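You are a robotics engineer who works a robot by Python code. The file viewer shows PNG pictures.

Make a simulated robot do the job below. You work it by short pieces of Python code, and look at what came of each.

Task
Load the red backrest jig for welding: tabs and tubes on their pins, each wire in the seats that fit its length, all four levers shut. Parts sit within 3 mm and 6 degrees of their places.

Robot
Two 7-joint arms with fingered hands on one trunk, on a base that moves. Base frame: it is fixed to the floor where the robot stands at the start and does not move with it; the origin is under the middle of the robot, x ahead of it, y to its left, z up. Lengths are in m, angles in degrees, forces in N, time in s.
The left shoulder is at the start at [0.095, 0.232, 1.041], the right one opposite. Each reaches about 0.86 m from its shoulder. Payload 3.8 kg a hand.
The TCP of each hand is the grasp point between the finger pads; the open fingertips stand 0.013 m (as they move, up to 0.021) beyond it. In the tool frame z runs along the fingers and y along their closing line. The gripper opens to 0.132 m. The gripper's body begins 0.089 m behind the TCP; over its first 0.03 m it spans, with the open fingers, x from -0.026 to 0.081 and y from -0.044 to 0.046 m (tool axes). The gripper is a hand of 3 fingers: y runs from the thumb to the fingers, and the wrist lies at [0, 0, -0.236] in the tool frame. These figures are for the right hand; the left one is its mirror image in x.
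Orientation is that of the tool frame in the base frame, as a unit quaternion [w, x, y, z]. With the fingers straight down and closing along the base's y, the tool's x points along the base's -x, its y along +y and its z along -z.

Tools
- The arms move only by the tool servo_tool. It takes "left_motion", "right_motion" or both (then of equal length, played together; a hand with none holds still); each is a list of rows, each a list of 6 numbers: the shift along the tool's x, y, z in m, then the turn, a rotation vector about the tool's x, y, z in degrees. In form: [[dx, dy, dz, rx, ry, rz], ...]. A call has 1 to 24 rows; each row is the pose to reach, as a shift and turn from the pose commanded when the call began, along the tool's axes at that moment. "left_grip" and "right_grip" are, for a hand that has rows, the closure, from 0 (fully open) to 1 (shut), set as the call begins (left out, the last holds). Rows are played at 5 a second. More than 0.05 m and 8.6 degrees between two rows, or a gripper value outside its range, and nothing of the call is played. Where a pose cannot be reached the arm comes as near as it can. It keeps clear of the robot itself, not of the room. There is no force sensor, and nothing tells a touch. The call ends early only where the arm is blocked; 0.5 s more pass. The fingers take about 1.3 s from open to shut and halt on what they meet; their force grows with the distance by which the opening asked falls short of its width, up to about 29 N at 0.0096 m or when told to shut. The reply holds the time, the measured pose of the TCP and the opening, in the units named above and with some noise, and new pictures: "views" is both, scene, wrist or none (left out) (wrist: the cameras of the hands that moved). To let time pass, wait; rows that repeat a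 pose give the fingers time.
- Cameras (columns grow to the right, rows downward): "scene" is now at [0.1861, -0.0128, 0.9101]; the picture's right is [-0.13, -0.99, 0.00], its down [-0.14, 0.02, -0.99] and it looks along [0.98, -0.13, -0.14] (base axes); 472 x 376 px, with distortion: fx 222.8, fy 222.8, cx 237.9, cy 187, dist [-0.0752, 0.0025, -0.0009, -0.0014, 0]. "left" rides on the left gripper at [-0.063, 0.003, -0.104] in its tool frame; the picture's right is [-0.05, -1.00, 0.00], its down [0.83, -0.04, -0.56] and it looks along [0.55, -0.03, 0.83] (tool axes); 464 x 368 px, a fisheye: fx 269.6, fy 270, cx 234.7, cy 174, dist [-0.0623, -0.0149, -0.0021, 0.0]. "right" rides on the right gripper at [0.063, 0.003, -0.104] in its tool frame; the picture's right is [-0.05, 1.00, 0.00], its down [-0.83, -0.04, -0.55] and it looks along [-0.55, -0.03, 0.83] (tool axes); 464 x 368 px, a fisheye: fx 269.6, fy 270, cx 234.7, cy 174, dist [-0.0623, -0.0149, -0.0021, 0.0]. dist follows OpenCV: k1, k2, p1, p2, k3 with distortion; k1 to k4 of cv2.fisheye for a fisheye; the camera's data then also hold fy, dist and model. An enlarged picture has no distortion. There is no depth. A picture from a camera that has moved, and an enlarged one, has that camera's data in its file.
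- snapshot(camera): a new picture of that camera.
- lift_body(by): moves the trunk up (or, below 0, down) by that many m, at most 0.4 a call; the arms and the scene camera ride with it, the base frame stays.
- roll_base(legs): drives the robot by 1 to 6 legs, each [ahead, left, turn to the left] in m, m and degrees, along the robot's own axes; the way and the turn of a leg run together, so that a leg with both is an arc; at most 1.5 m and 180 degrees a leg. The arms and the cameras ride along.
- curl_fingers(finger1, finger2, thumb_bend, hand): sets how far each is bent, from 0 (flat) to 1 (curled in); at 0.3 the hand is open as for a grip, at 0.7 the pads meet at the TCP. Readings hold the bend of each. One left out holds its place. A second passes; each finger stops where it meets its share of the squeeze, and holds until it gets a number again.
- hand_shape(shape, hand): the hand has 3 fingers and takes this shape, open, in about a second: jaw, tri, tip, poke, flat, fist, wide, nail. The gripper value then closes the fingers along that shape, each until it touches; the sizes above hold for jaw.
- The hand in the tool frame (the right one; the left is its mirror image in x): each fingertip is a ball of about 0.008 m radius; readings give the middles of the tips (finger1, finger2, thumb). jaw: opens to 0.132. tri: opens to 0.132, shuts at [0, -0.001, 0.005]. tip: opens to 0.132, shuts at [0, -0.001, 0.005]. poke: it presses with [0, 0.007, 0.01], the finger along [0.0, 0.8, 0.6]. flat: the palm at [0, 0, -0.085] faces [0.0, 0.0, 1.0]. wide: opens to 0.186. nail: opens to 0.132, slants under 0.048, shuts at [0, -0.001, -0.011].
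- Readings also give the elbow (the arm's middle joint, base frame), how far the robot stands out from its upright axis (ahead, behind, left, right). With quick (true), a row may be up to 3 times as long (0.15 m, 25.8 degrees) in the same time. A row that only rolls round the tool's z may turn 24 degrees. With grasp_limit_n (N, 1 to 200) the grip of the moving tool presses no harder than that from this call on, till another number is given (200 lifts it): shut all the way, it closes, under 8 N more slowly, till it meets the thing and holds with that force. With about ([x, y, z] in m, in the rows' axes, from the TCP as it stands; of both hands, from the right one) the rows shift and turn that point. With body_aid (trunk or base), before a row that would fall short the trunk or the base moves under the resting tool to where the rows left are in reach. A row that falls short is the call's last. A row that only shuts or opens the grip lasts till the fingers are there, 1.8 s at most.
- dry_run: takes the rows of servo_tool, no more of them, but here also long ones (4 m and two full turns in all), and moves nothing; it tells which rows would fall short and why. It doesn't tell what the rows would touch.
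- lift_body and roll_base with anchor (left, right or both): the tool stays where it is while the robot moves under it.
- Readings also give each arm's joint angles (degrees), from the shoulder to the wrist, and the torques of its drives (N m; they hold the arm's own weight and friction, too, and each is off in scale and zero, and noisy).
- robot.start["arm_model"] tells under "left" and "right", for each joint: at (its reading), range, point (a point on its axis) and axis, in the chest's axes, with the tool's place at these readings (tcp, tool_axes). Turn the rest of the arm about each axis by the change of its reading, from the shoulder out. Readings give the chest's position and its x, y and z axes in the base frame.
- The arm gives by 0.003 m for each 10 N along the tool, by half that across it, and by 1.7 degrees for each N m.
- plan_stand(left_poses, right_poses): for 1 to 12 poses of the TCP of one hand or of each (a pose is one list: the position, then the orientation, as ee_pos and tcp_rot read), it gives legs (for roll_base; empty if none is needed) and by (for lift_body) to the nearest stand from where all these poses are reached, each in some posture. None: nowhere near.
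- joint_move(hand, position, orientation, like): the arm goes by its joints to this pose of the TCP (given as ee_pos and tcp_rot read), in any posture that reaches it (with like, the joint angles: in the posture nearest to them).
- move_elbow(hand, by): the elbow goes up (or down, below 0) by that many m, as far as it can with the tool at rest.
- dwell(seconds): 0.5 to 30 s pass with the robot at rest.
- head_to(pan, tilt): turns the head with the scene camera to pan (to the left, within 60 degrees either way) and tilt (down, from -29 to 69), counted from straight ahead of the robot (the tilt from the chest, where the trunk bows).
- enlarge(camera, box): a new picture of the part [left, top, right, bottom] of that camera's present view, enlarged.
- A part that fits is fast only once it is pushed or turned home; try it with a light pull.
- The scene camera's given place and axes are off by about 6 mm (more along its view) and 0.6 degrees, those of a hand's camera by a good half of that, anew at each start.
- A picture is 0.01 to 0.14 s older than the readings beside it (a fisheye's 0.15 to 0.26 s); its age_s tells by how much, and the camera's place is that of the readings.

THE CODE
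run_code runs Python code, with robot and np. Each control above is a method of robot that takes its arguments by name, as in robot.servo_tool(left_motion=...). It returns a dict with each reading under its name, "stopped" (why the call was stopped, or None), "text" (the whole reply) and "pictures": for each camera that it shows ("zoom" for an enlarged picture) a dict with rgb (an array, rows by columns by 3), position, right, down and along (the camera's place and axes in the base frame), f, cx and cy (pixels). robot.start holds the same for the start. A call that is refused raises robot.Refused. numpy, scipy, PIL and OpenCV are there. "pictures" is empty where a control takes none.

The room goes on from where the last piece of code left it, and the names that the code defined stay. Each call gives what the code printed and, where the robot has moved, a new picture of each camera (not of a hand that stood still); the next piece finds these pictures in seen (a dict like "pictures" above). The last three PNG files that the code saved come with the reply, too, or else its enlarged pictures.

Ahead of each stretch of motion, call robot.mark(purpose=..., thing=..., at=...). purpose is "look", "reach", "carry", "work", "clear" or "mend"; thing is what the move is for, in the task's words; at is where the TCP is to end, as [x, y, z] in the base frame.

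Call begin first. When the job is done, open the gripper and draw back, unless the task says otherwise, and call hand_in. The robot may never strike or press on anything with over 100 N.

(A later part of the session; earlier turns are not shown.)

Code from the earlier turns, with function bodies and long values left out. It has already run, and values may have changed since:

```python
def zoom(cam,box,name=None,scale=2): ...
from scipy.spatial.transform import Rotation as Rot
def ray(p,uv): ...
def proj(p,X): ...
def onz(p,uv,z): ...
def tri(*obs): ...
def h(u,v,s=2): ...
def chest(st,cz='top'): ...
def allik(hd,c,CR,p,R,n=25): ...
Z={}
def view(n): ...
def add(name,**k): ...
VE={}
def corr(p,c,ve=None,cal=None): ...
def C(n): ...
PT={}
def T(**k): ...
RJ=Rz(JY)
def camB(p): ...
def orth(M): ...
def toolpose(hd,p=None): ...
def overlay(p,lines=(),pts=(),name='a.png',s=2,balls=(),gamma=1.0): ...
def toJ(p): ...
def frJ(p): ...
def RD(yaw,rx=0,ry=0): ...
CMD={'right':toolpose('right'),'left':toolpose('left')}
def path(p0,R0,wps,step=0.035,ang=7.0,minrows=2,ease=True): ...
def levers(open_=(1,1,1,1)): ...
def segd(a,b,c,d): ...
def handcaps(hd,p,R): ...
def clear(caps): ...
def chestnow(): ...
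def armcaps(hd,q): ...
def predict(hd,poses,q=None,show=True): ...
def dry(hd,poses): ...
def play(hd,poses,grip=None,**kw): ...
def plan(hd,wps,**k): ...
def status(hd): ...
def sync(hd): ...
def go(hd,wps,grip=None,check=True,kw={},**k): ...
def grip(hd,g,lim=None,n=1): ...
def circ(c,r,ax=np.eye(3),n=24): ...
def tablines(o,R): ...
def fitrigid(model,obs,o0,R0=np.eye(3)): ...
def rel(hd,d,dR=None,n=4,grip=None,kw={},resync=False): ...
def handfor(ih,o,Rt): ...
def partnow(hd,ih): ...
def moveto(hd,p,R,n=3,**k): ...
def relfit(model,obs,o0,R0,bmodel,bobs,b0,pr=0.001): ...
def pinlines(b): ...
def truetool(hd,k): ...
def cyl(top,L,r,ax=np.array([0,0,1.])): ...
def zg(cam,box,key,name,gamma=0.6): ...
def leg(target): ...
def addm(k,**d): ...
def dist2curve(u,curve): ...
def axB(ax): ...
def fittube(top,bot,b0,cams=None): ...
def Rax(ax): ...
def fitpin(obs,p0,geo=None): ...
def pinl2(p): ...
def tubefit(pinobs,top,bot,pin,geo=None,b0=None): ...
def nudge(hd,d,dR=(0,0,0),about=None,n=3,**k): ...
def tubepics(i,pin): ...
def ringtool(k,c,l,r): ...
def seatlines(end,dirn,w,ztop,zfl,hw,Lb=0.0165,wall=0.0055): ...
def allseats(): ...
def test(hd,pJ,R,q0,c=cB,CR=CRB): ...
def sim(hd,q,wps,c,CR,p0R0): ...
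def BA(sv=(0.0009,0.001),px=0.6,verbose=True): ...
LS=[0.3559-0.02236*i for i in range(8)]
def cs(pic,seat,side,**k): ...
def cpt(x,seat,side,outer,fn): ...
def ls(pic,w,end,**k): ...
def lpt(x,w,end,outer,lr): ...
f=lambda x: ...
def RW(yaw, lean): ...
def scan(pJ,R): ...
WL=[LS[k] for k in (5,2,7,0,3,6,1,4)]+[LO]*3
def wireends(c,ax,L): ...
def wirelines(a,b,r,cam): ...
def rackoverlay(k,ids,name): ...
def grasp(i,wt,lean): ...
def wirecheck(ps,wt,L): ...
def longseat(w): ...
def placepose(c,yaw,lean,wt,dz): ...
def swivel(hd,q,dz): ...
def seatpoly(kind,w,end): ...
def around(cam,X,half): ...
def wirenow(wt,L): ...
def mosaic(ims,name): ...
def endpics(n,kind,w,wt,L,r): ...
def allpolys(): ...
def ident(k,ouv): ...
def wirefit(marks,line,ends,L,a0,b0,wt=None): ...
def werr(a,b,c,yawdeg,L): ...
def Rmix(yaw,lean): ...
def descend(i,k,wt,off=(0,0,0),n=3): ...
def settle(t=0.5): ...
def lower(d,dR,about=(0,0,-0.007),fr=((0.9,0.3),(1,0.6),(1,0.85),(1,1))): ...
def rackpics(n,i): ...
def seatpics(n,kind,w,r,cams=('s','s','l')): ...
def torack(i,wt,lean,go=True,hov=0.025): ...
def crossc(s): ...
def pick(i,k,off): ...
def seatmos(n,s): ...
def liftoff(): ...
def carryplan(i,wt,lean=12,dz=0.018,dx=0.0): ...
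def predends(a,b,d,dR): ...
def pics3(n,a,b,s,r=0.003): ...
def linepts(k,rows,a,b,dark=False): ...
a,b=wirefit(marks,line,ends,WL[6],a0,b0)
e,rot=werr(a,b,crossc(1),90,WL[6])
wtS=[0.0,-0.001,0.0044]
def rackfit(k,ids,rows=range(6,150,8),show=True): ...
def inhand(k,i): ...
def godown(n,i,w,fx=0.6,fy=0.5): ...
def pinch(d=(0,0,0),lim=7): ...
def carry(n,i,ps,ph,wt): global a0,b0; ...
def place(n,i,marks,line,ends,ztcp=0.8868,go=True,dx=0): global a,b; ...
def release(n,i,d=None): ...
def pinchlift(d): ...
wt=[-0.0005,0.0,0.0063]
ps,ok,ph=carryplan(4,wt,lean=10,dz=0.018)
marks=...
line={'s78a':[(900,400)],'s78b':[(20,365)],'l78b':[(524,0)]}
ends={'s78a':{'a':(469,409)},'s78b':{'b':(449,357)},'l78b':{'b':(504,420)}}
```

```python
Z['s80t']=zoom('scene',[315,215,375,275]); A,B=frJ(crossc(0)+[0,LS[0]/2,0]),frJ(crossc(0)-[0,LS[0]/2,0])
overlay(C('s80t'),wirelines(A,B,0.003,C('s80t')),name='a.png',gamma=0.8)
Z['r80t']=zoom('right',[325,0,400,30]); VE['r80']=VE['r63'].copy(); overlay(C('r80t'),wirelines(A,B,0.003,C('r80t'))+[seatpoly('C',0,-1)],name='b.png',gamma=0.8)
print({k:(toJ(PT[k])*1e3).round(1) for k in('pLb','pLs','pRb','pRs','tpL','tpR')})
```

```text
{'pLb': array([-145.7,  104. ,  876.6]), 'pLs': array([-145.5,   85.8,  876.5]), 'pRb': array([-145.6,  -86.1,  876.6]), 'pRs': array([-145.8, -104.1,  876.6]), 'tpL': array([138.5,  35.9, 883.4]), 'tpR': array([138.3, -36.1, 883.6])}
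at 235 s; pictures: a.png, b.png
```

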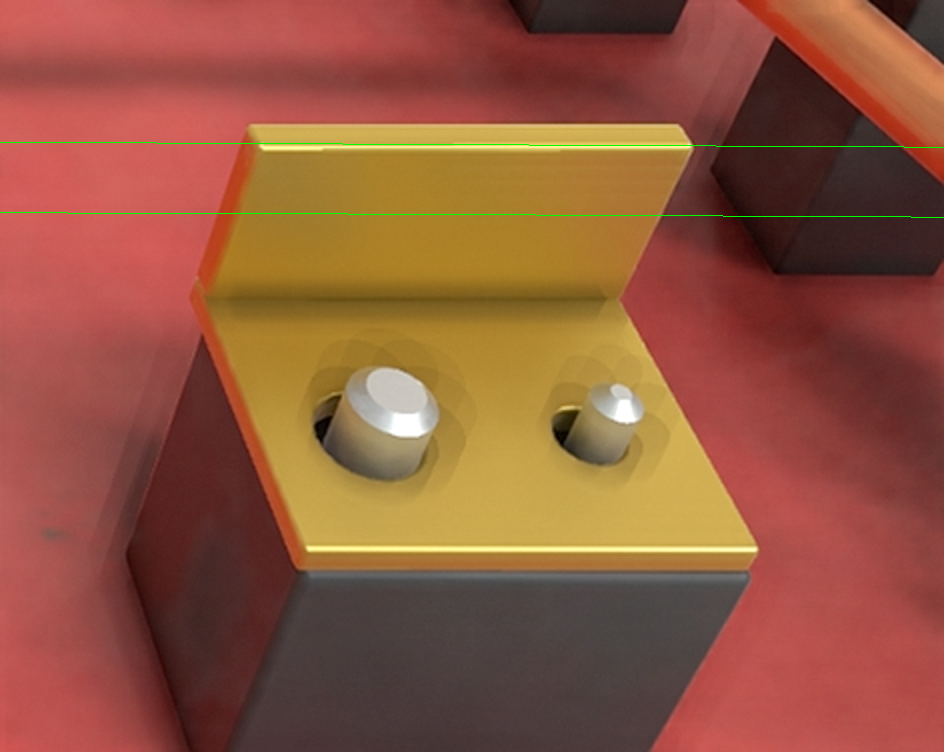

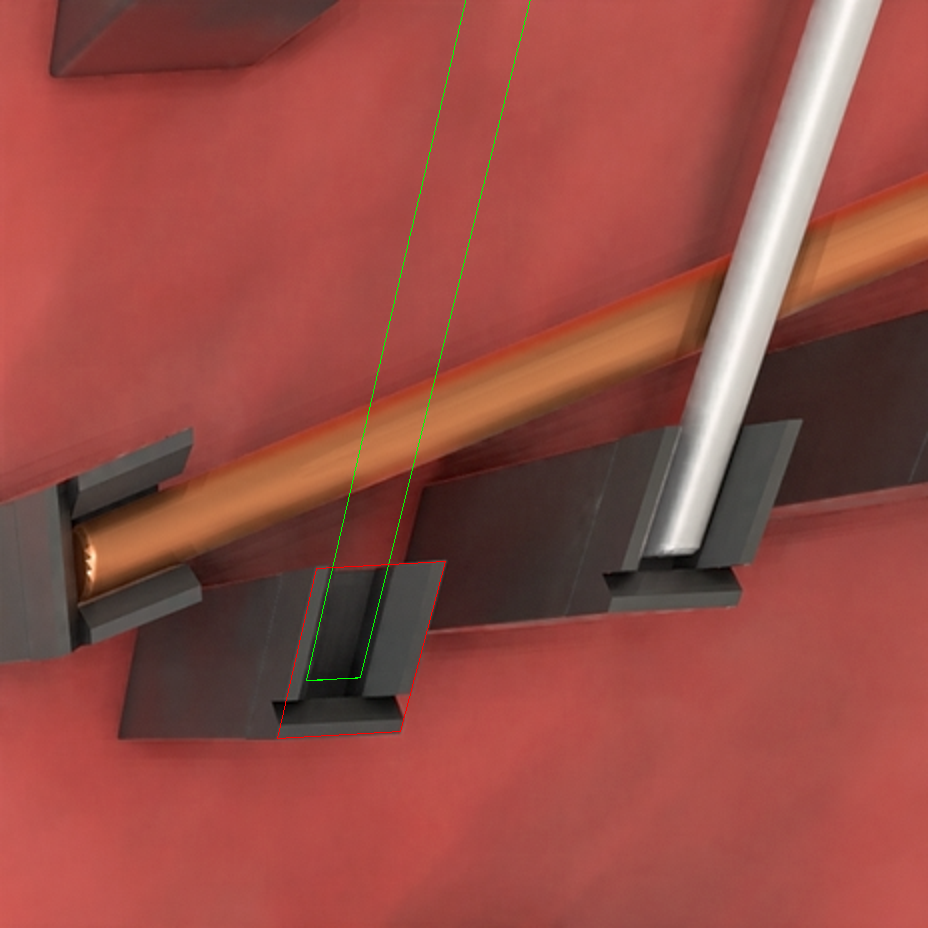

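```python
cam=C('s80t')
for z in(0.887,0.889,0.891): print(z,(toJ(onz(cam,h(252,125),z))*1e3).round(1),(toJ(onz(cam,h(683,125),z))*1e3).round(1))
X,*_=tri([C('s80t'),C('r63c')],[h(683,125),h(172,500)]) if False else (None,)
o1,d1=ray(cam,h(683,125)); o2,d2=ray(C('r63c'),h(173,499)); t=np.linalg.lstsq(np.stack([d1,-d2],1),o2-o1,rcond=None)[0]; print((toJ(o1+t[0]*d1)*1e3).round(1),(toJ(o2+t[1]*d2)*1e3).round(1))
out=torack(3,wtS,-13)
if out is True:
    rackpics(81,3); w0=inhand('l81a',3); x2=rackfit('l81a',[2,3])
    if abs(w0[1])<0.005 and abs(w0[2]-0.03)<0.004: w=godown(82,3,w0+[0,0,0.0008])
```

```text
0.887 [-126.3  -78.6  887. ] [-126.1 -115.   887. ]
0.889 [-128.2  -77.6  889. ] [-128.  -113.5  889. ]
0.891 [-130.2  -76.5  891. ] [-129.9 -112.   891. ]
[-129.1 -112.6  890.1] [-128.5 -112.3  890.5]
21 rows
pred err 0.0001 armclear 0.062 handclear 0.027 q [ 73. 113. -98. 104. 120. -52. -82.] elbowJ [-0.282  0.558  1.278]
21 rows: every row is in reach
["left joints allow a turn about the tool's z of: [90.0, -250.0]"]
left J mm [-36.1 459.6 884.1] err mm [0.9 0.2 1.8] deg [ 0.02  0.15 -0.23] open 0.0154 q [71.1, 112.9, -95.9, 103.5, 120.5, -52.2, -82.8] elbowJ [-0.283  0.557  1.275] armclear 0.163 t 239.2
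reported [-0.8 -1.2 31.5] by cmd [ 0.  -1.  29.4]
l81a dy,dz mm [-1.59 -1.  ] res {1: (18, np.float64(-0.05)), 2: (18, np.float64(0.1)), 3: (18, np.float64(-0.05))}
  wire in tool [-0.8 -2.5 30.2]
l81a dy,dz mm [-1.43 -0.37] res {2: (18, np.float64(0.0)), 3: (18, np.float64(-0.0))}
["left joints allow a turn about the tool's z of: [90.0, -250.0]"]
left J mm [-37.4 454.9 856.8] err mm [0.1 0.7 0.5] deg [ 0.07  0.   -0.28] open 0.0154 q [68.8, 110.2, -97.3, 103.2, 120.0, -47.7, -82.6] elbowJ [-0.272  0.557  1.268] armclear 0.147 t 241.0
reported [0.2 0.5 3.5] by cmd [ 0.5 -0.2  2.8]
l82a dy,dz mm [-1.45  0.09] res {2: (18, np.float64(0.0)), 3: (18, np.float64(-0.0))}
  wire in tool [ 0.2 -1.   3.2]
at 241 s; pictures: scene, left, a.png, b.png
```

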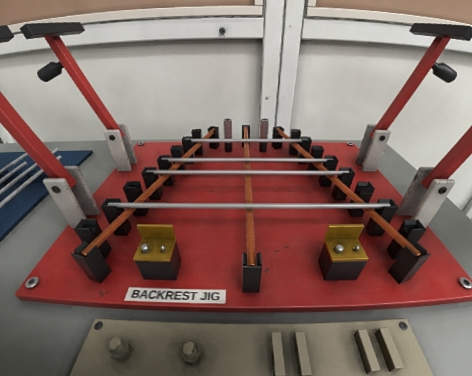

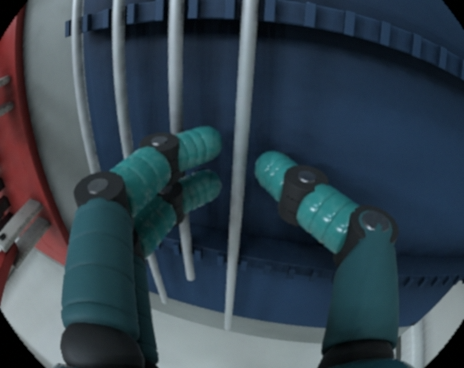

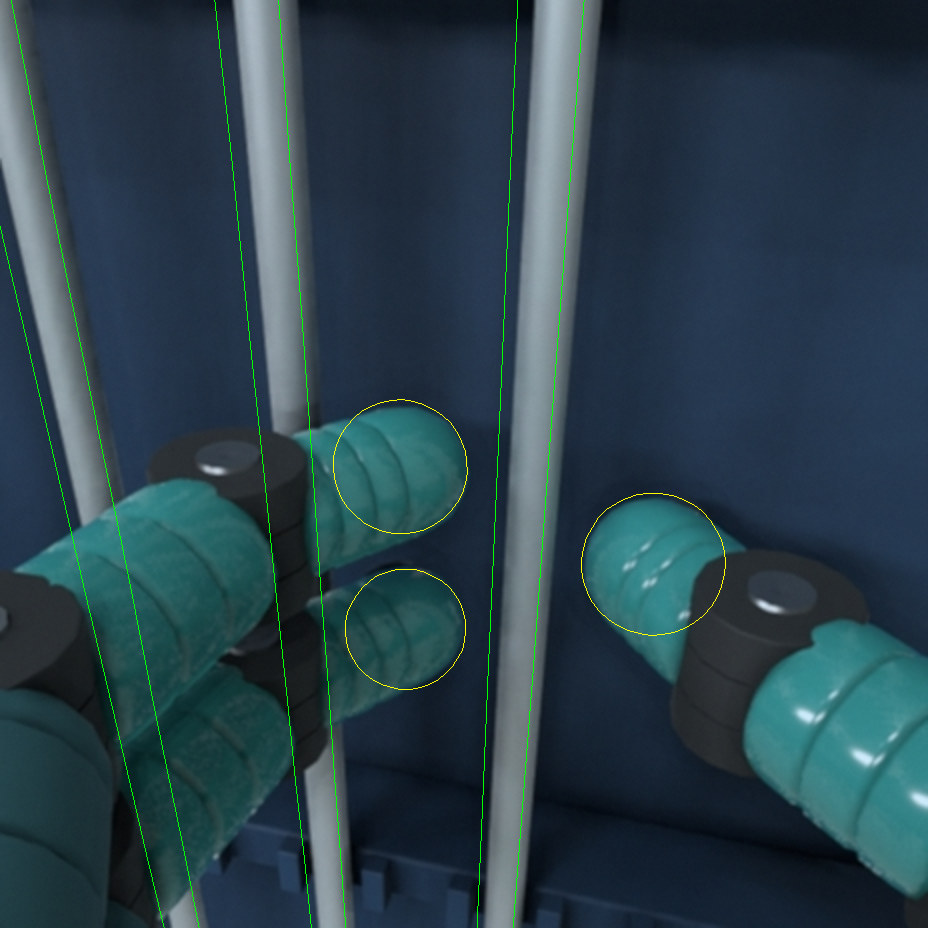

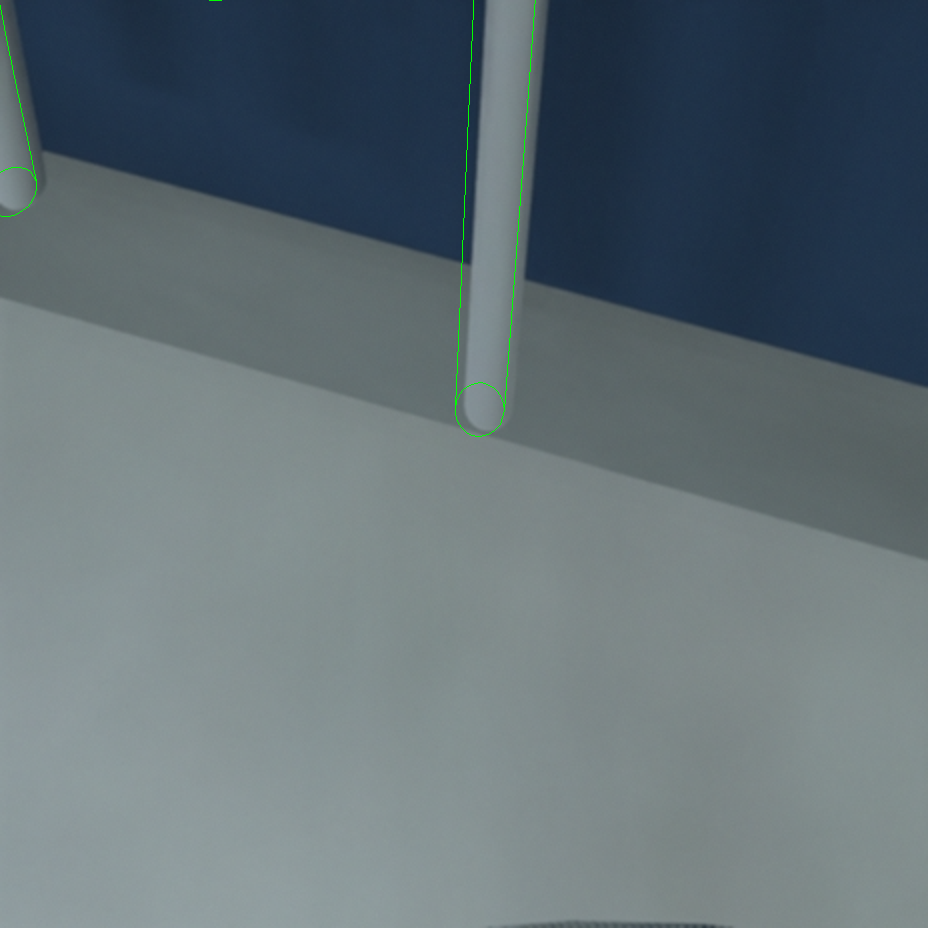

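```python
pinchlift((0,0,-0.9))
```

```text
["left joints allow a turn about the tool's z of: [90.0, -250.0]"]
left J mm [-37.8 454.8 857.8] err mm [-0.3  0.5  0.7] deg [-0.13 -0.02 -0.15] open 0.0028 q [68.8, 110.3, -97.3, 103.2, 120.0, -47.9, -82.6] elbowJ [-0.269  0.557  1.27 ] armclear 0.148 t 242.8
0.0028 [[-0.0119, 0.0093, 0.0047], [0.0117, 0.0083, 0.0057], [-0.0001, -0.0097, 0.0041]]
["left joints allow a turn about the tool's z of: [90.0, -250.0]"]
left J mm [-36.5 455.6 897.9] err mm [0.9 1.2 0.7] deg [ 0.16 -0.03 -0.25] open 0.0028 q [71.0, 114.3, -93.5, 104.8, 120.1, -54.1, -81.4] elbowJ [-0.285  0.555  1.279] armclear 0.167 t 244.3
0.0028 [[-0.0119, 0.0093, 0.0047], [0.0117, 0.0083, 0.0057], [-0.0001, -0.0097, 0.0041]]
at 244 s; pictures: scene, left, a.png
```

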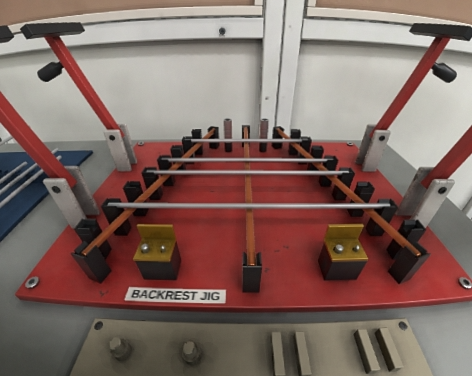

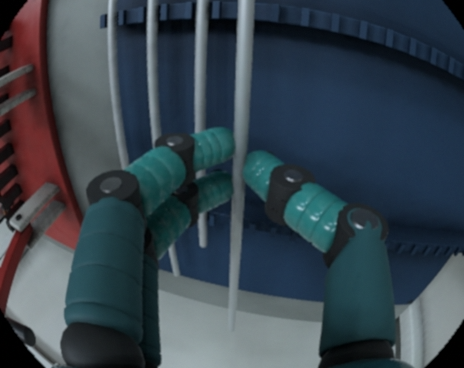

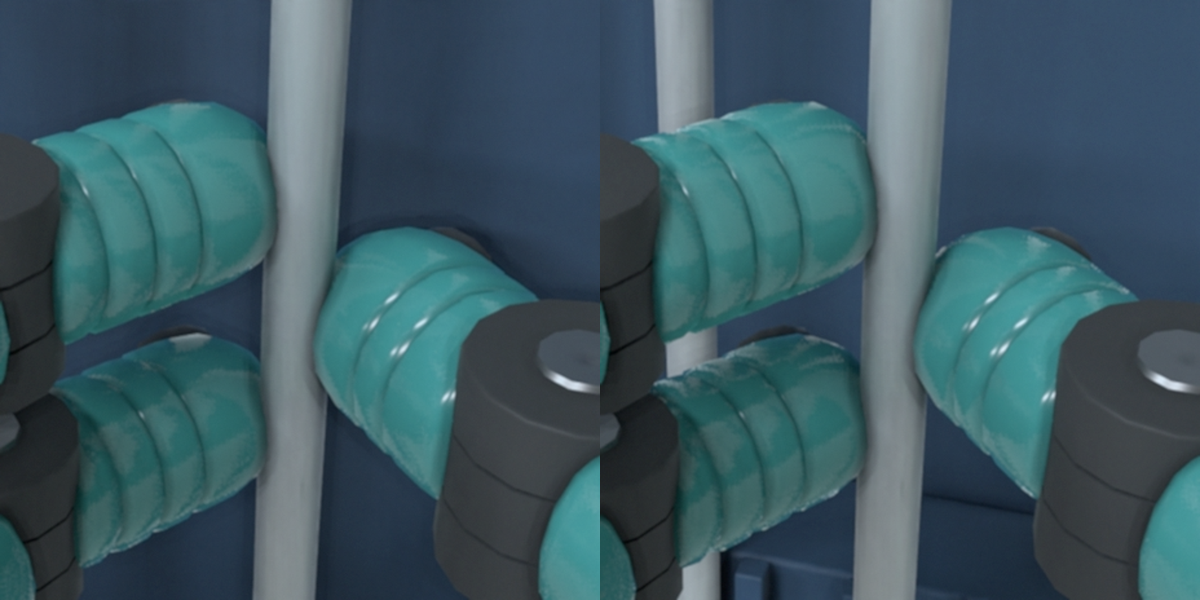

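```python
wt=[0.0,-0.0005,0.0042]
ps,ok,ph=carryplan(3,wt,lean=10,dz=0.023,dx=0.005)
if ok: carry(84,3,ps,ph,wt)
```

```text
24 rows
pred err 0.0000 armclear 0.041 handclear 0.029 q [ 89.  43. -78. 125.  74. -89. -63.] elbowJ [-0.054  0.277  1.172]
24 rows: every row is in reach
wire clear 0.037 at row 14, max y 0.560
["left joints allow a turn about the tool's z of: [110.0, -240.0]"]
left J mm [-121.9    0.8  906. ] err mm [-0.8  0.9  0. ] deg [ 0.21  0.18 -0.28] open 0.0023 q [90.7, 42.9, -81.9, 124.3, 74.9, -85.9, -62.3] elbowJ [-0.057  0.277  1.185] armclear 0.055 t 249.6
model ends [-120.   178.8  902.6] [-121.8 -177.1  901.4]
at 250 s; pictures: scene, left, a.png, b.png, c.png
```

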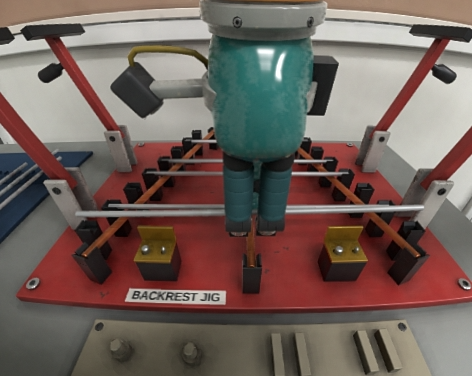

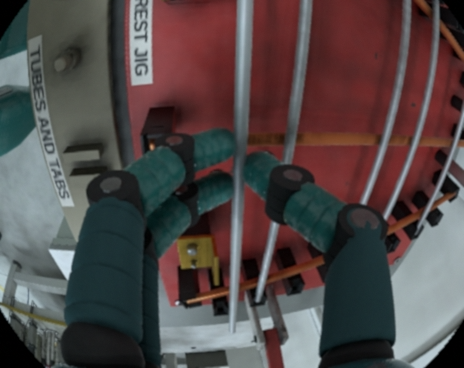

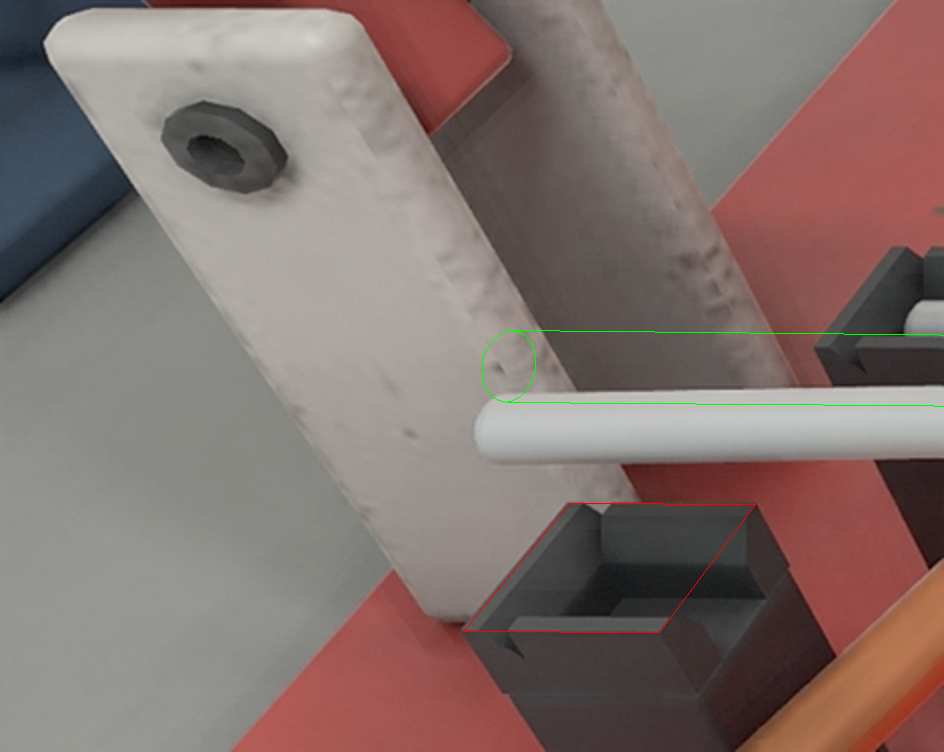

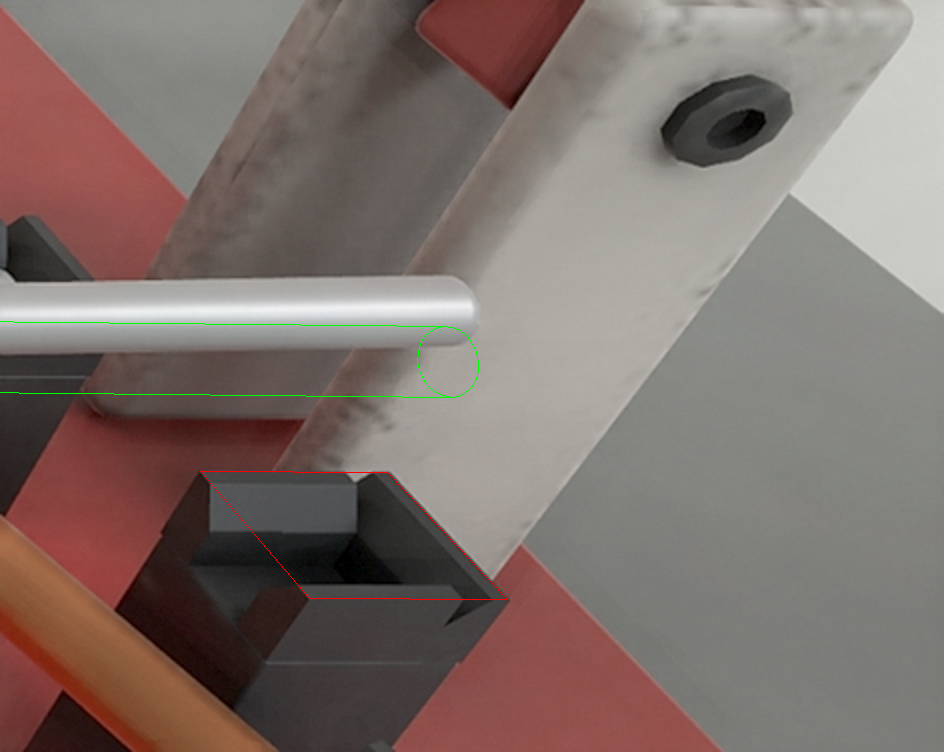

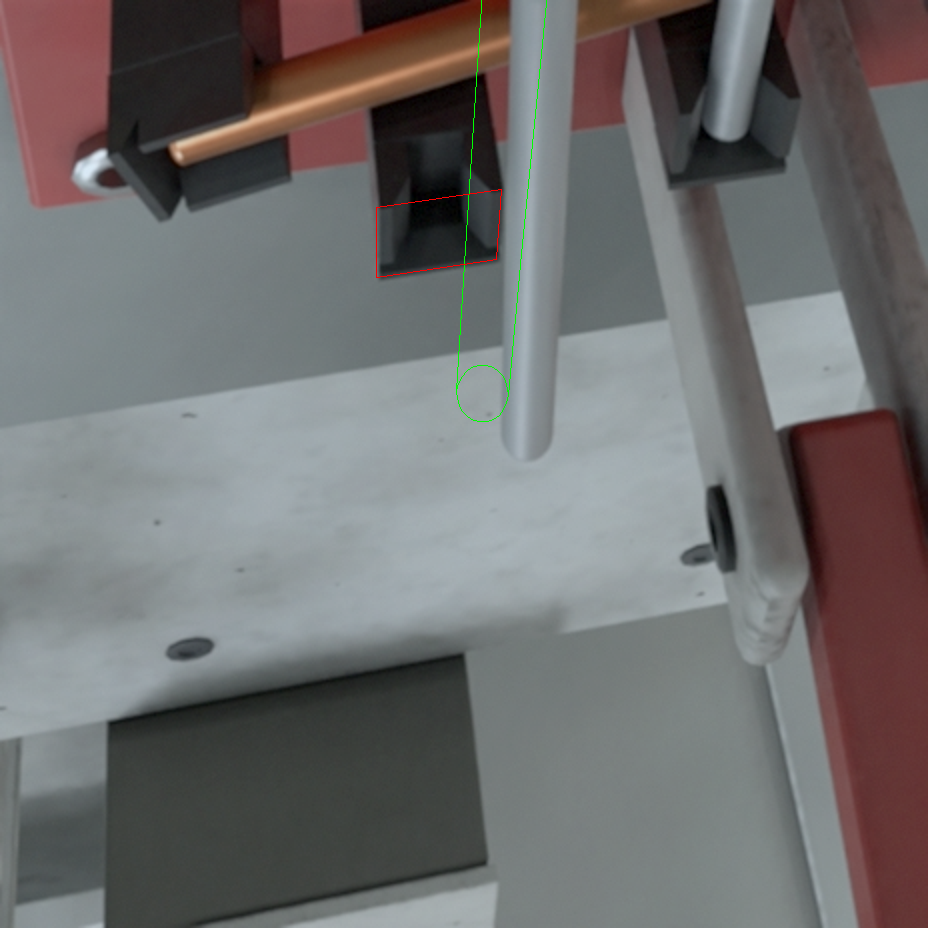

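```python
marks={'s84a':[((568,503),(569,503)),((462,630),(462,630)),((756,505),(756,505))],
 's84b':[((201,471),(201,471)),((389,472),(387,472)),((508,600),(509,600))],
 'l84b':[((377,277),(378,280)),((497,259),(499,262))]}
line={'s84a':[(900,423)],'s84b':[(40,318)],'l84b':[(545,0)]}
ends={'s84a':{'a':(501,429)},'s84b':{'b':(449,311)},'l84b':{'b':(527,434)}}
Z['l84c']=zoom('left',[205,0,285,100])
place(84,3,marks,line,ends,go=False,ztcp=0.8878)
overlay(C('l84c'),wirelines(a,b,0.003,C('l84c')),name='a.png',gamma=0.7)
```

```text
row 10 width 61 off px -30.0
row 200 width 58 off px -23.2
row 400 width 52 off px -15.1
l84 [-0.3 -5.9 -3.9] [-0.04  0.04  0.08] | s84 [-1.3 -0.   0.2] [-0.05 -0.01  0.05] | 
res [ 0.1  0.1  0.3  0.3 -0.3 -0.1 -0.2  0.5  0.1  0.4 -0.5  0.3  0.1  0.8  0.7  0.6  0.1  0.9 -0.6 -0.2  0.3  0.1 -0.1  0.2  0.6 -1.2 -0.5 -1.7]
ends [-125.5  177.   900.5] [-117.8 -178.8  904.3] sd [0.2 0.5 0.2] [0.12 0.13]
in hand [-4.3 -0.7 -0. ] [-1.57 -0.49] true-cmd [-1.3 -5.  -3.7]
centre err mm [ 3.2 -0.9 23.5] end errs [-0.6 -1.  21.6] [ 7.1 -0.9 25.4] fix rot [ 0.6  -0.   -1.25]
move [ -3.2   0.9 -14.4]
at 250 s; pictures: a.png
```

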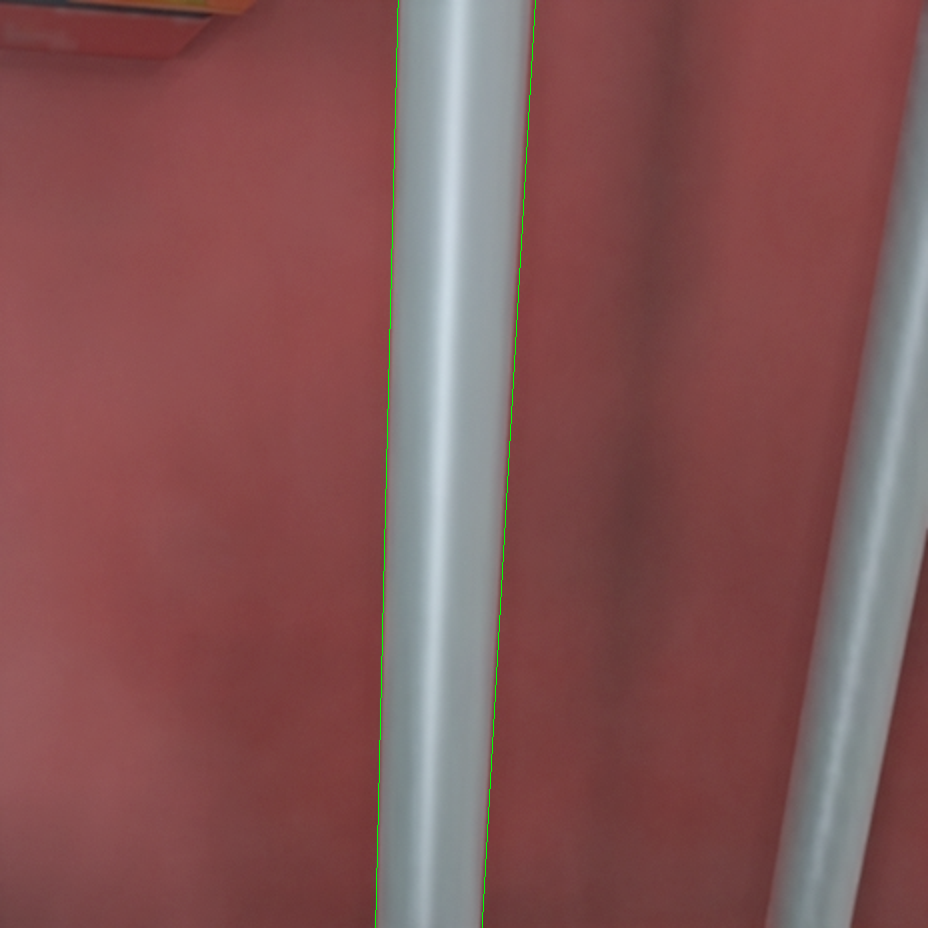

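```python
p0,R0=CMD['left']; A=RJ@np.array([0,0,-0.0035]); ps=[]
for fr,dx,dz in((0.6,0,-2.5),(1,0.3,-7),(1,0.3,-13),(1,-0.8,-16.2),(1,-1.8,-18.0)):
    Rm=Rot.from_rotvec(RJ@np.radians(rot*fr)).as_matrix(); ps.append((p0+A-Rm@A+RJ@np.array([dx,0.9*fr,dz])*1e-3,Rm@R0))
play('left',ps); settle(); seatmos(85,0)
Z['r85c']=zoom('right',[310,0,420,25]); VE['r85']=VE['r63'].copy(); A,B=frJ(crossc(0)+[0,LS[0]/2,0]),frJ(crossc(0)-[0,LS[0]/2,0]); overlay(C('r85c'),wirelines(A,B,0.003,C('r85c'))+[seatpoly('C',0,-1)],name='b.png',gamma=0.8)
```

```text
["left joints allow a turn about the tool's z of: [110.0, -250.0]"]
left J mm [-124.3    0.1  889.4] err mm [-1.4 -0.7  1.4] deg [ 0.19  0.04 -0.15] open 0.0033 q [88.5, 43.1, -83.2, 125.2, 71.1, -83.8, -63.2] elbowJ [-0.054  0.282  1.174] armclear 0.043 t 251.3
at 252 s; pictures: scene, left, a.png, b.png
```

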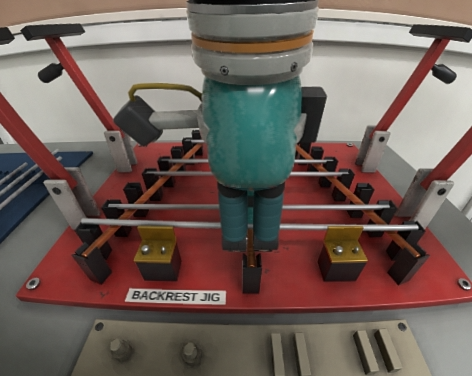

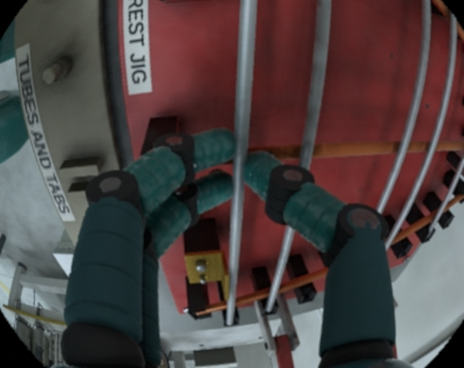

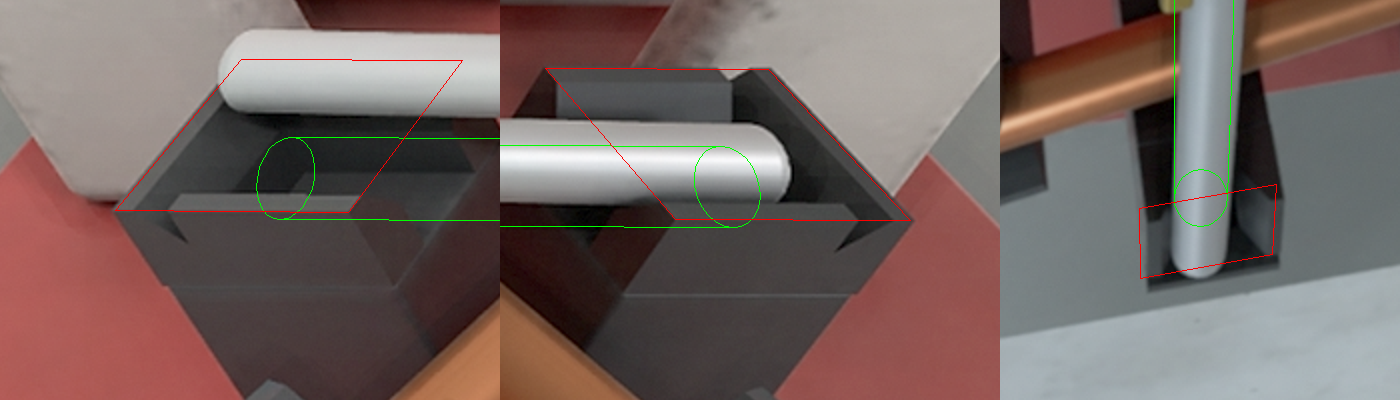

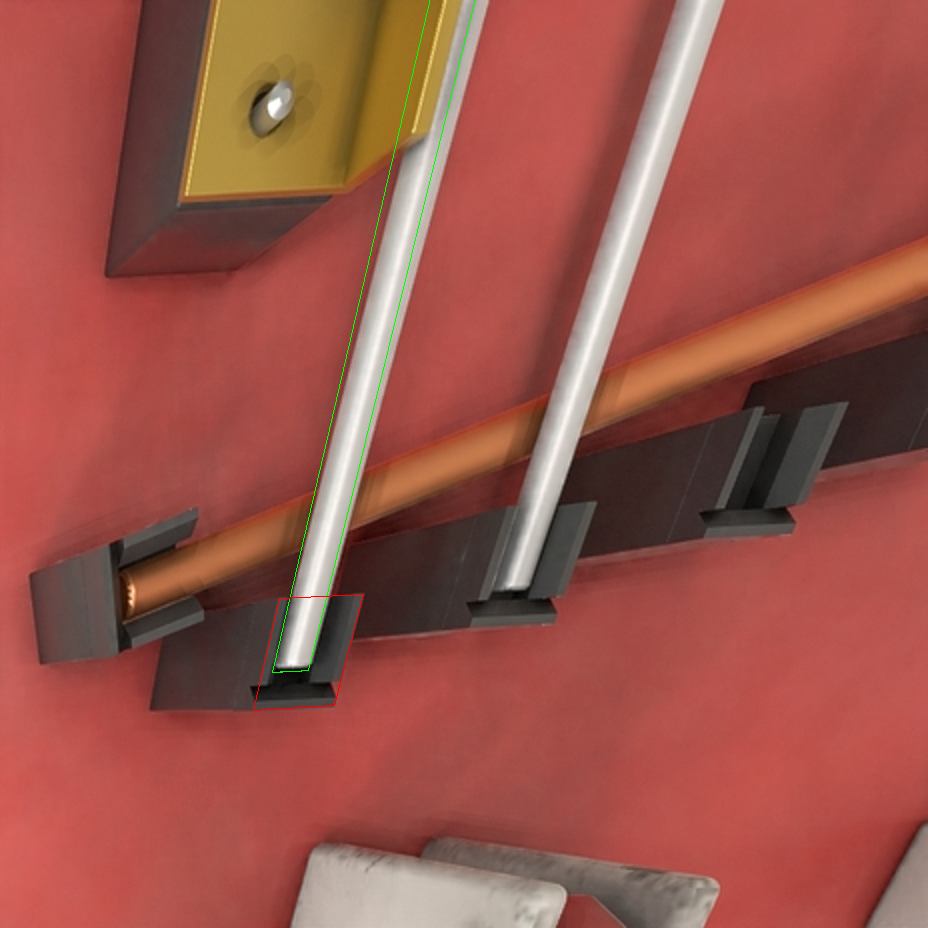

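```python
a0,b0=frJ([-0.123,0.178,0.888]),frJ([-0.1255,-0.178,0.882]); VE['l85']=VE['l78'].copy()
Z['l85c']=zoom('left',[205,0,285,100])
o=np.array([220,180]); o2=np.array([220-500,180]); o3=np.array([270-1000,200]); f=lambda u,o:tuple(np.array(u)+o)
marks={'s85a':[(f((115,210),o),f((115,210),o)),(f((462,60),o),f((462,60),o))],
 's85b':[(f((546,68),o2),f((546,68),o2)),(f((912,220),o2),f((912,220),o2))]}
line={'s85a':[f((490,75),o)],'s85b':[f((510,160),o2)],'l85b':[f((1215,0),o3)],'r85c':[(466,0),(372,350)],'l85c':linepts('l85c',[10,200,400],a0,b0)}
ends={'s85a':{'a':f((250,70),o)},'s85b':{'b':f((757,165),o2)},'l85b':{'b':f((1198,250),o3)},'r85c':{'b':(293,668)}}
marks['r85c']=[((279,598),(279,598)),((363,594),(363,594)),((335,705),(335,705))]
P=seatpoly('C',0,-1)[0]; U=(np.array(proj(C('l85b'),P[:4]))+.5)*2-.5; print(U-o3)
i0=np.argsort(-U[:,1])[:2]; i0=i0[np.argsort(U[i0,0])]
marks['l85b']=[(P[i0[0]],f((1148,292),o3)),(P[i0[1]],f((1280,267),o3))]
a,b=wirefit(marks,line,ends,WL[3],a0,b0); e,rot=werr(a,b,crossc(0),90,WL[3])
```

```text
row 10 width 66 off px 10.6
row 200 width 60 off px 9.6
row 400 width 54 off px 8.3
[[1265.7388  248.379 ]
 [1134.1966  271.5165]
 [1133.785   201.9779]
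 [1271.056   178.5653]]
l85 [-1.7  0.8 -1.2] [ 0.   -0.    0.24] | r85 [-2.1 -0.1  0.7] [-0.07  0.11 -0.14] | s85 [-1.3 -0.   0.1] [-0.03 -0.    0.04] | 
res [-0.   0.1  0.1 -0.1 -0.2 -0.1 -0.4  0.  -0.1  0.2  0.3 -0.1 -0.4  0.2 -0.2 -0.1 -0.2  0.4 -0.1  0.  -0.3 -0.4  0.7  0.1 -0.1  0.1 -0.  -0.   0.6  0.1  0.5
 -0.3 -0.  -0.4]
ends [-122.3  178.3  887.5] [-126.5 -177.5  882.9] sd [0.2 0.2 0.2] [0.07 0.08]
in hand [ 0.5 -1.1  3.2] [-0.83  2.07] true-cmd [-3.1  0.2  0.2]
centre err mm [0.5 0.5 6.3] end errs [2.6 0.5 8.6] [-1.6  0.6  4. ] fix rot [-0.74  0.    0.68]
at 252 s; pictures: 851_zoom.png
```

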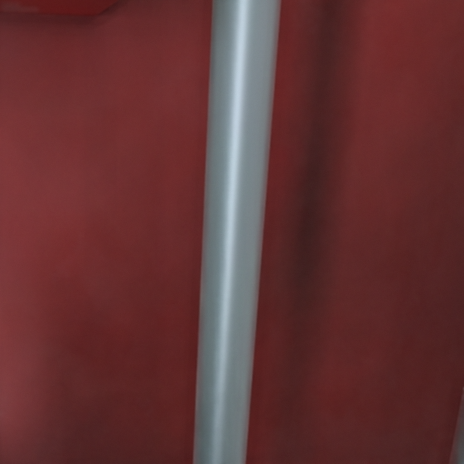

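```python
nudge('left',[-0.3,-0.5,-1.6],[-0.85,0,0.75],about=(0,0,-0.0035),n=2); settle(); seatmos(86,0)
```

```text
["left joints allow a turn about the tool's z of: [120.0, -250.0]"]
left J mm [-123.7    0.5  888.5] err mm [-0.5  0.1  2.2] deg [ 0.04 -0.25 -0.02] open 0.0034 q [88.1, 43.3, -83.1, 125.7, 70.1, -83.4, -62.0] elbowJ [-0.057  0.286  1.172] armclear 0.042 t 252.5
at 253 s; pictures: scene, a.png
```

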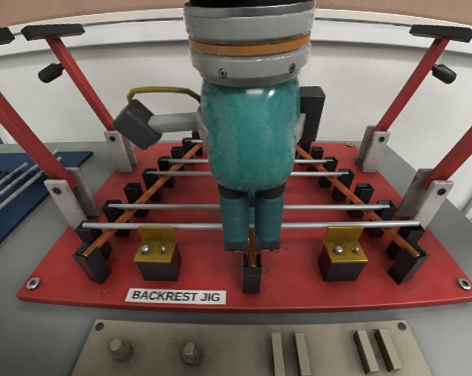

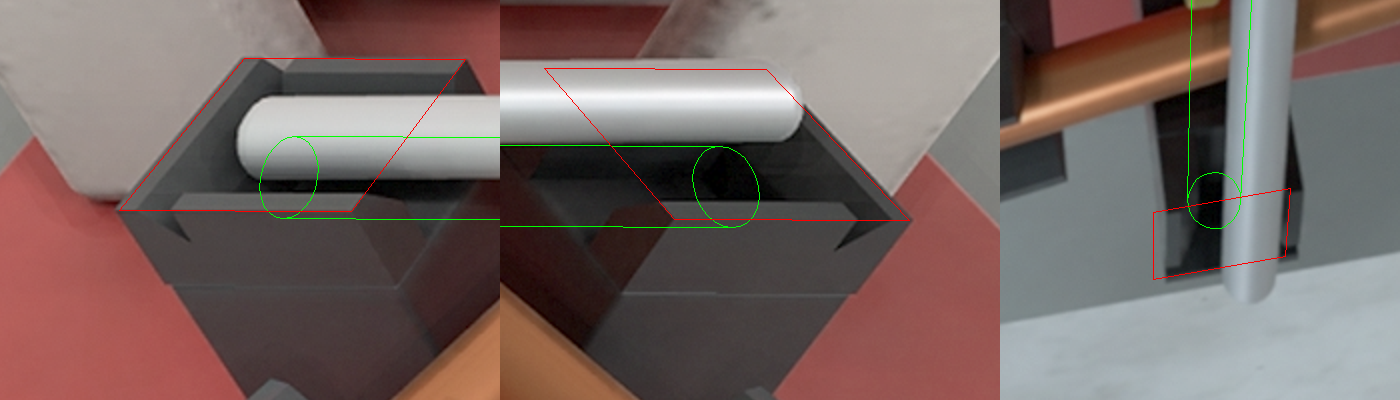

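```python
release(87,3)
```

```text
open 0.0149 [[-0.0121, 0.0141, 0.0044], [0.0121, 0.0141, 0.0052], [0.0002, -0.0162, 0.0041]] None
at 255 s; pictures: scene, left, a.png
```

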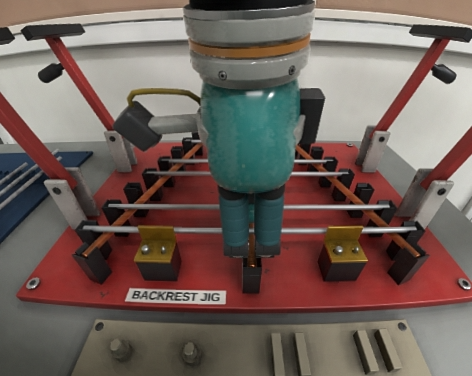

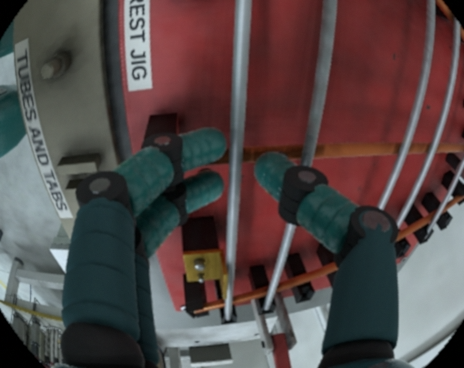

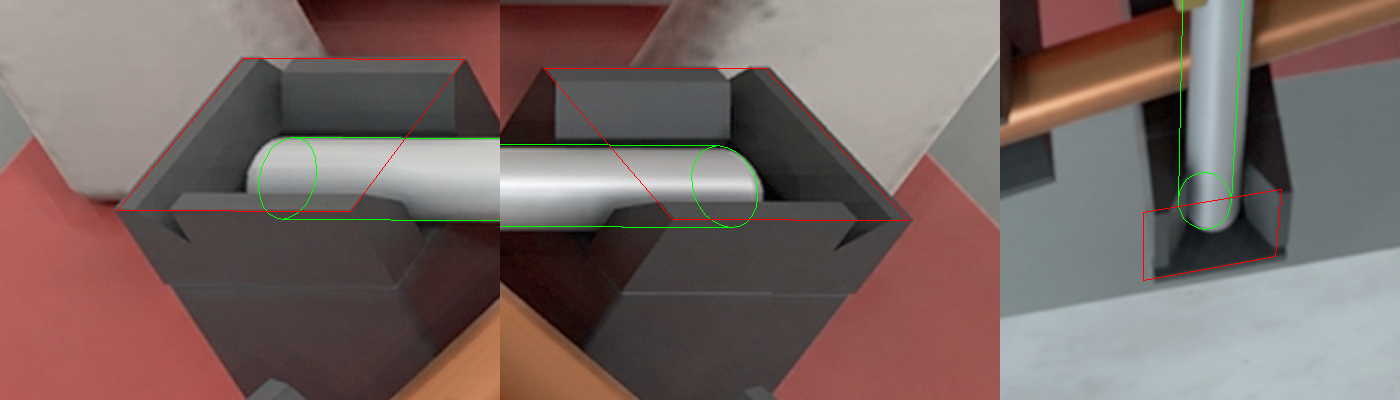

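```python
out=torack(2,wtS,-15)
if out is True:
    rackpics(88,2); w0=inhand('l88a',2); x2=rackfit('l88a',[1,2])
    if abs(w0[1])<0.005 and abs(w0[2]-0.03)<0.004: w=godown(89,2,w0)
```

```text
21 rows
pred err 0.0001 armclear 0.056 handclear 0.026 q [ 67. 112. -92. 106. 121. -50. -80.] elbowJ [-0.277  0.555  1.277]
21 rows: every row is in reach
["left joints allow a turn about the tool's z of: [90.0, -250.0]"]
left J mm [-36.9 431.3 886. ] err mm [-0.1  0.9  3.8] deg [-0.11  0.02 -0.  ] open 0.0148 q [66.7, 112.4, -90.9, 106.6, 121.1, -50.4, -79.9] elbowJ [-0.277  0.555  1.278] armclear 0.148 t 259.2
reported [ 0.  -1.  33.4] by cmd [-0.  -1.  29.4]
l88a dy,dz mm [-0.69 -1.93] res {1: (18, np.float64(-0.0)), 2: (18, np.float64(0.0))}
  wire in tool [ 0.  -1.1 31.4]
l88a dy,dz mm [-0.69 -1.93] res {1: (18, np.float64(-0.0)), 2: (18, np.float64(0.0))}
["left joints allow a turn about the tool's z of: [90.0, -250.0]"]
left J mm [-37.8 425.  856.4] err mm [-1.   1.5  0.4] deg [-0.2   0.02  0.17] open 0.0148 q [64.5, 109.3, -92.1, 106.3, 119.7, -46.2, -78.8] elbowJ [-0.262  0.554  1.265] armclear 0.129 t 260.8
reported [1.1 0.4 3.3] by cmd [-0.  -0.9  2.4]
l89a dy,dz mm [-1.86 -0.63] res {1: (18, np.float64(0.0)), 2: (18, np.float64(-0.0))}
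  wire in tool [ 1.1 -1.2  2.2]
at 261 s; pictures: scene, left, a.png, b.png
```

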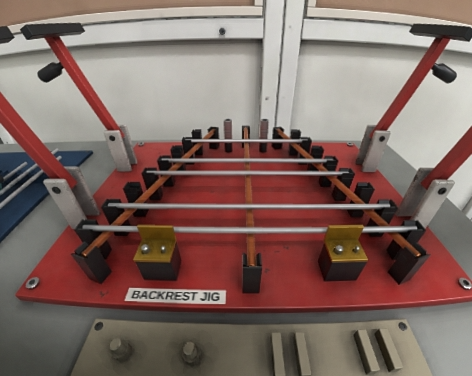

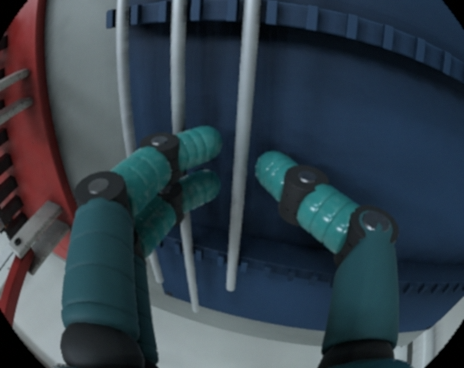

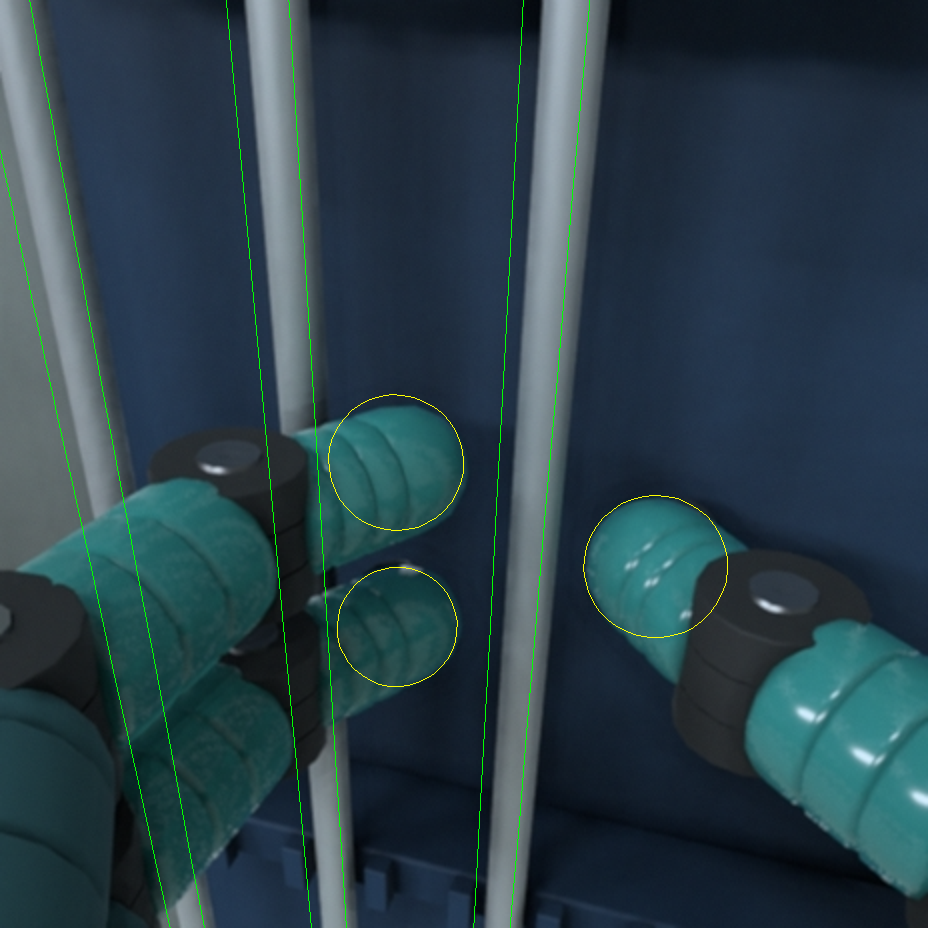

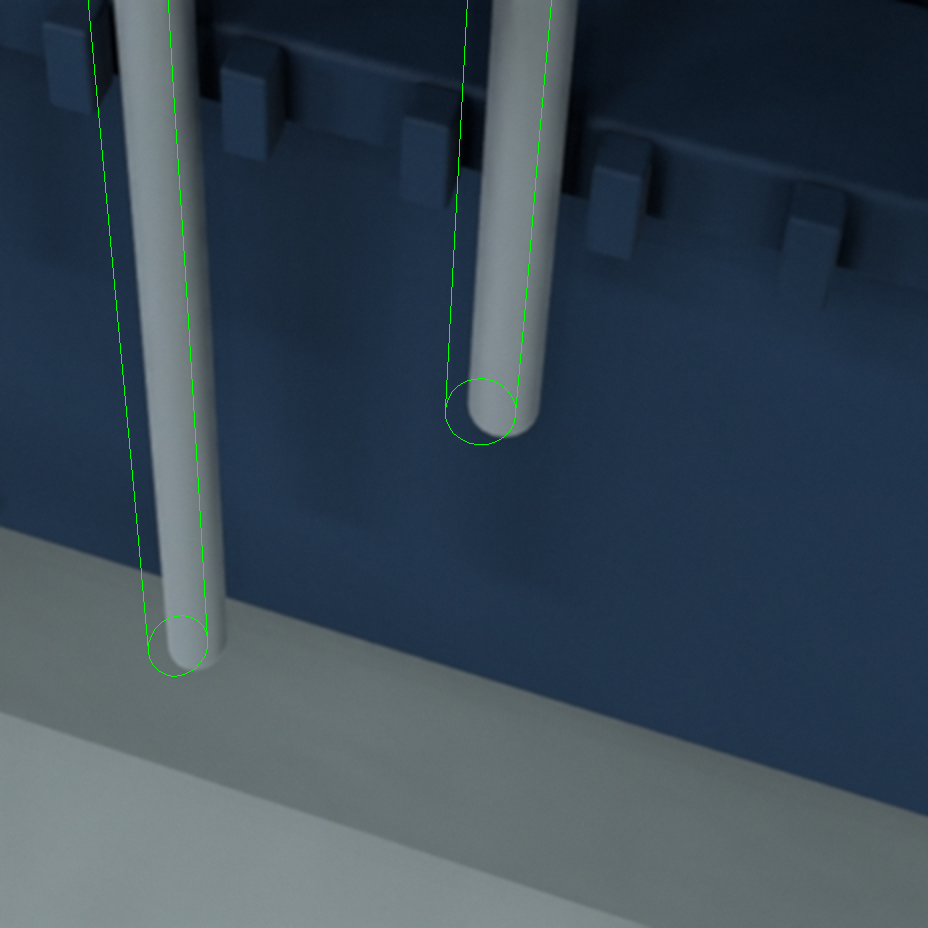

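```python
pinchlift((0.3,0,-1.3))
```

```text
["left joints allow a turn about the tool's z of: [90.0, -250.0]"]
left J mm [-36.7 424.6 858.2] err mm [-0.2  0.8  0.9] deg [-0.14 -0.1   0.09] open 0.0029 q [64.5, 109.2, -92.0, 106.1, 119.7, -46.2, -78.9] elbowJ [-0.264  0.554  1.263] armclear 0.129 t 262.5
0.0015 [[-0.0112, 0.0086, 0.0047], [0.0126, 0.0076, 0.0049], [-0.0004, -0.0093, 0.0035]]
["left joints allow a turn about the tool's z of: [90.0, -250.0]"]
left J mm [-37.3 424.1 898.6] err mm [-0.8  0.2  1.3] deg [-0.09 -0.1   0.06] open 0.0015 q [66.8, 113.4, -88.5, 108.2, 120.4, -52.2, -77.7] elbowJ [-0.283  0.556  1.283] armclear 0.148 t 264.1
0.0015 [[-0.0112, 0.0086, 0.0047], [0.0126, 0.0076, 0.0049], [-0.0004, -0.0093, 0.0035]]
at 264 s; pictures: scene, left, a.png
```

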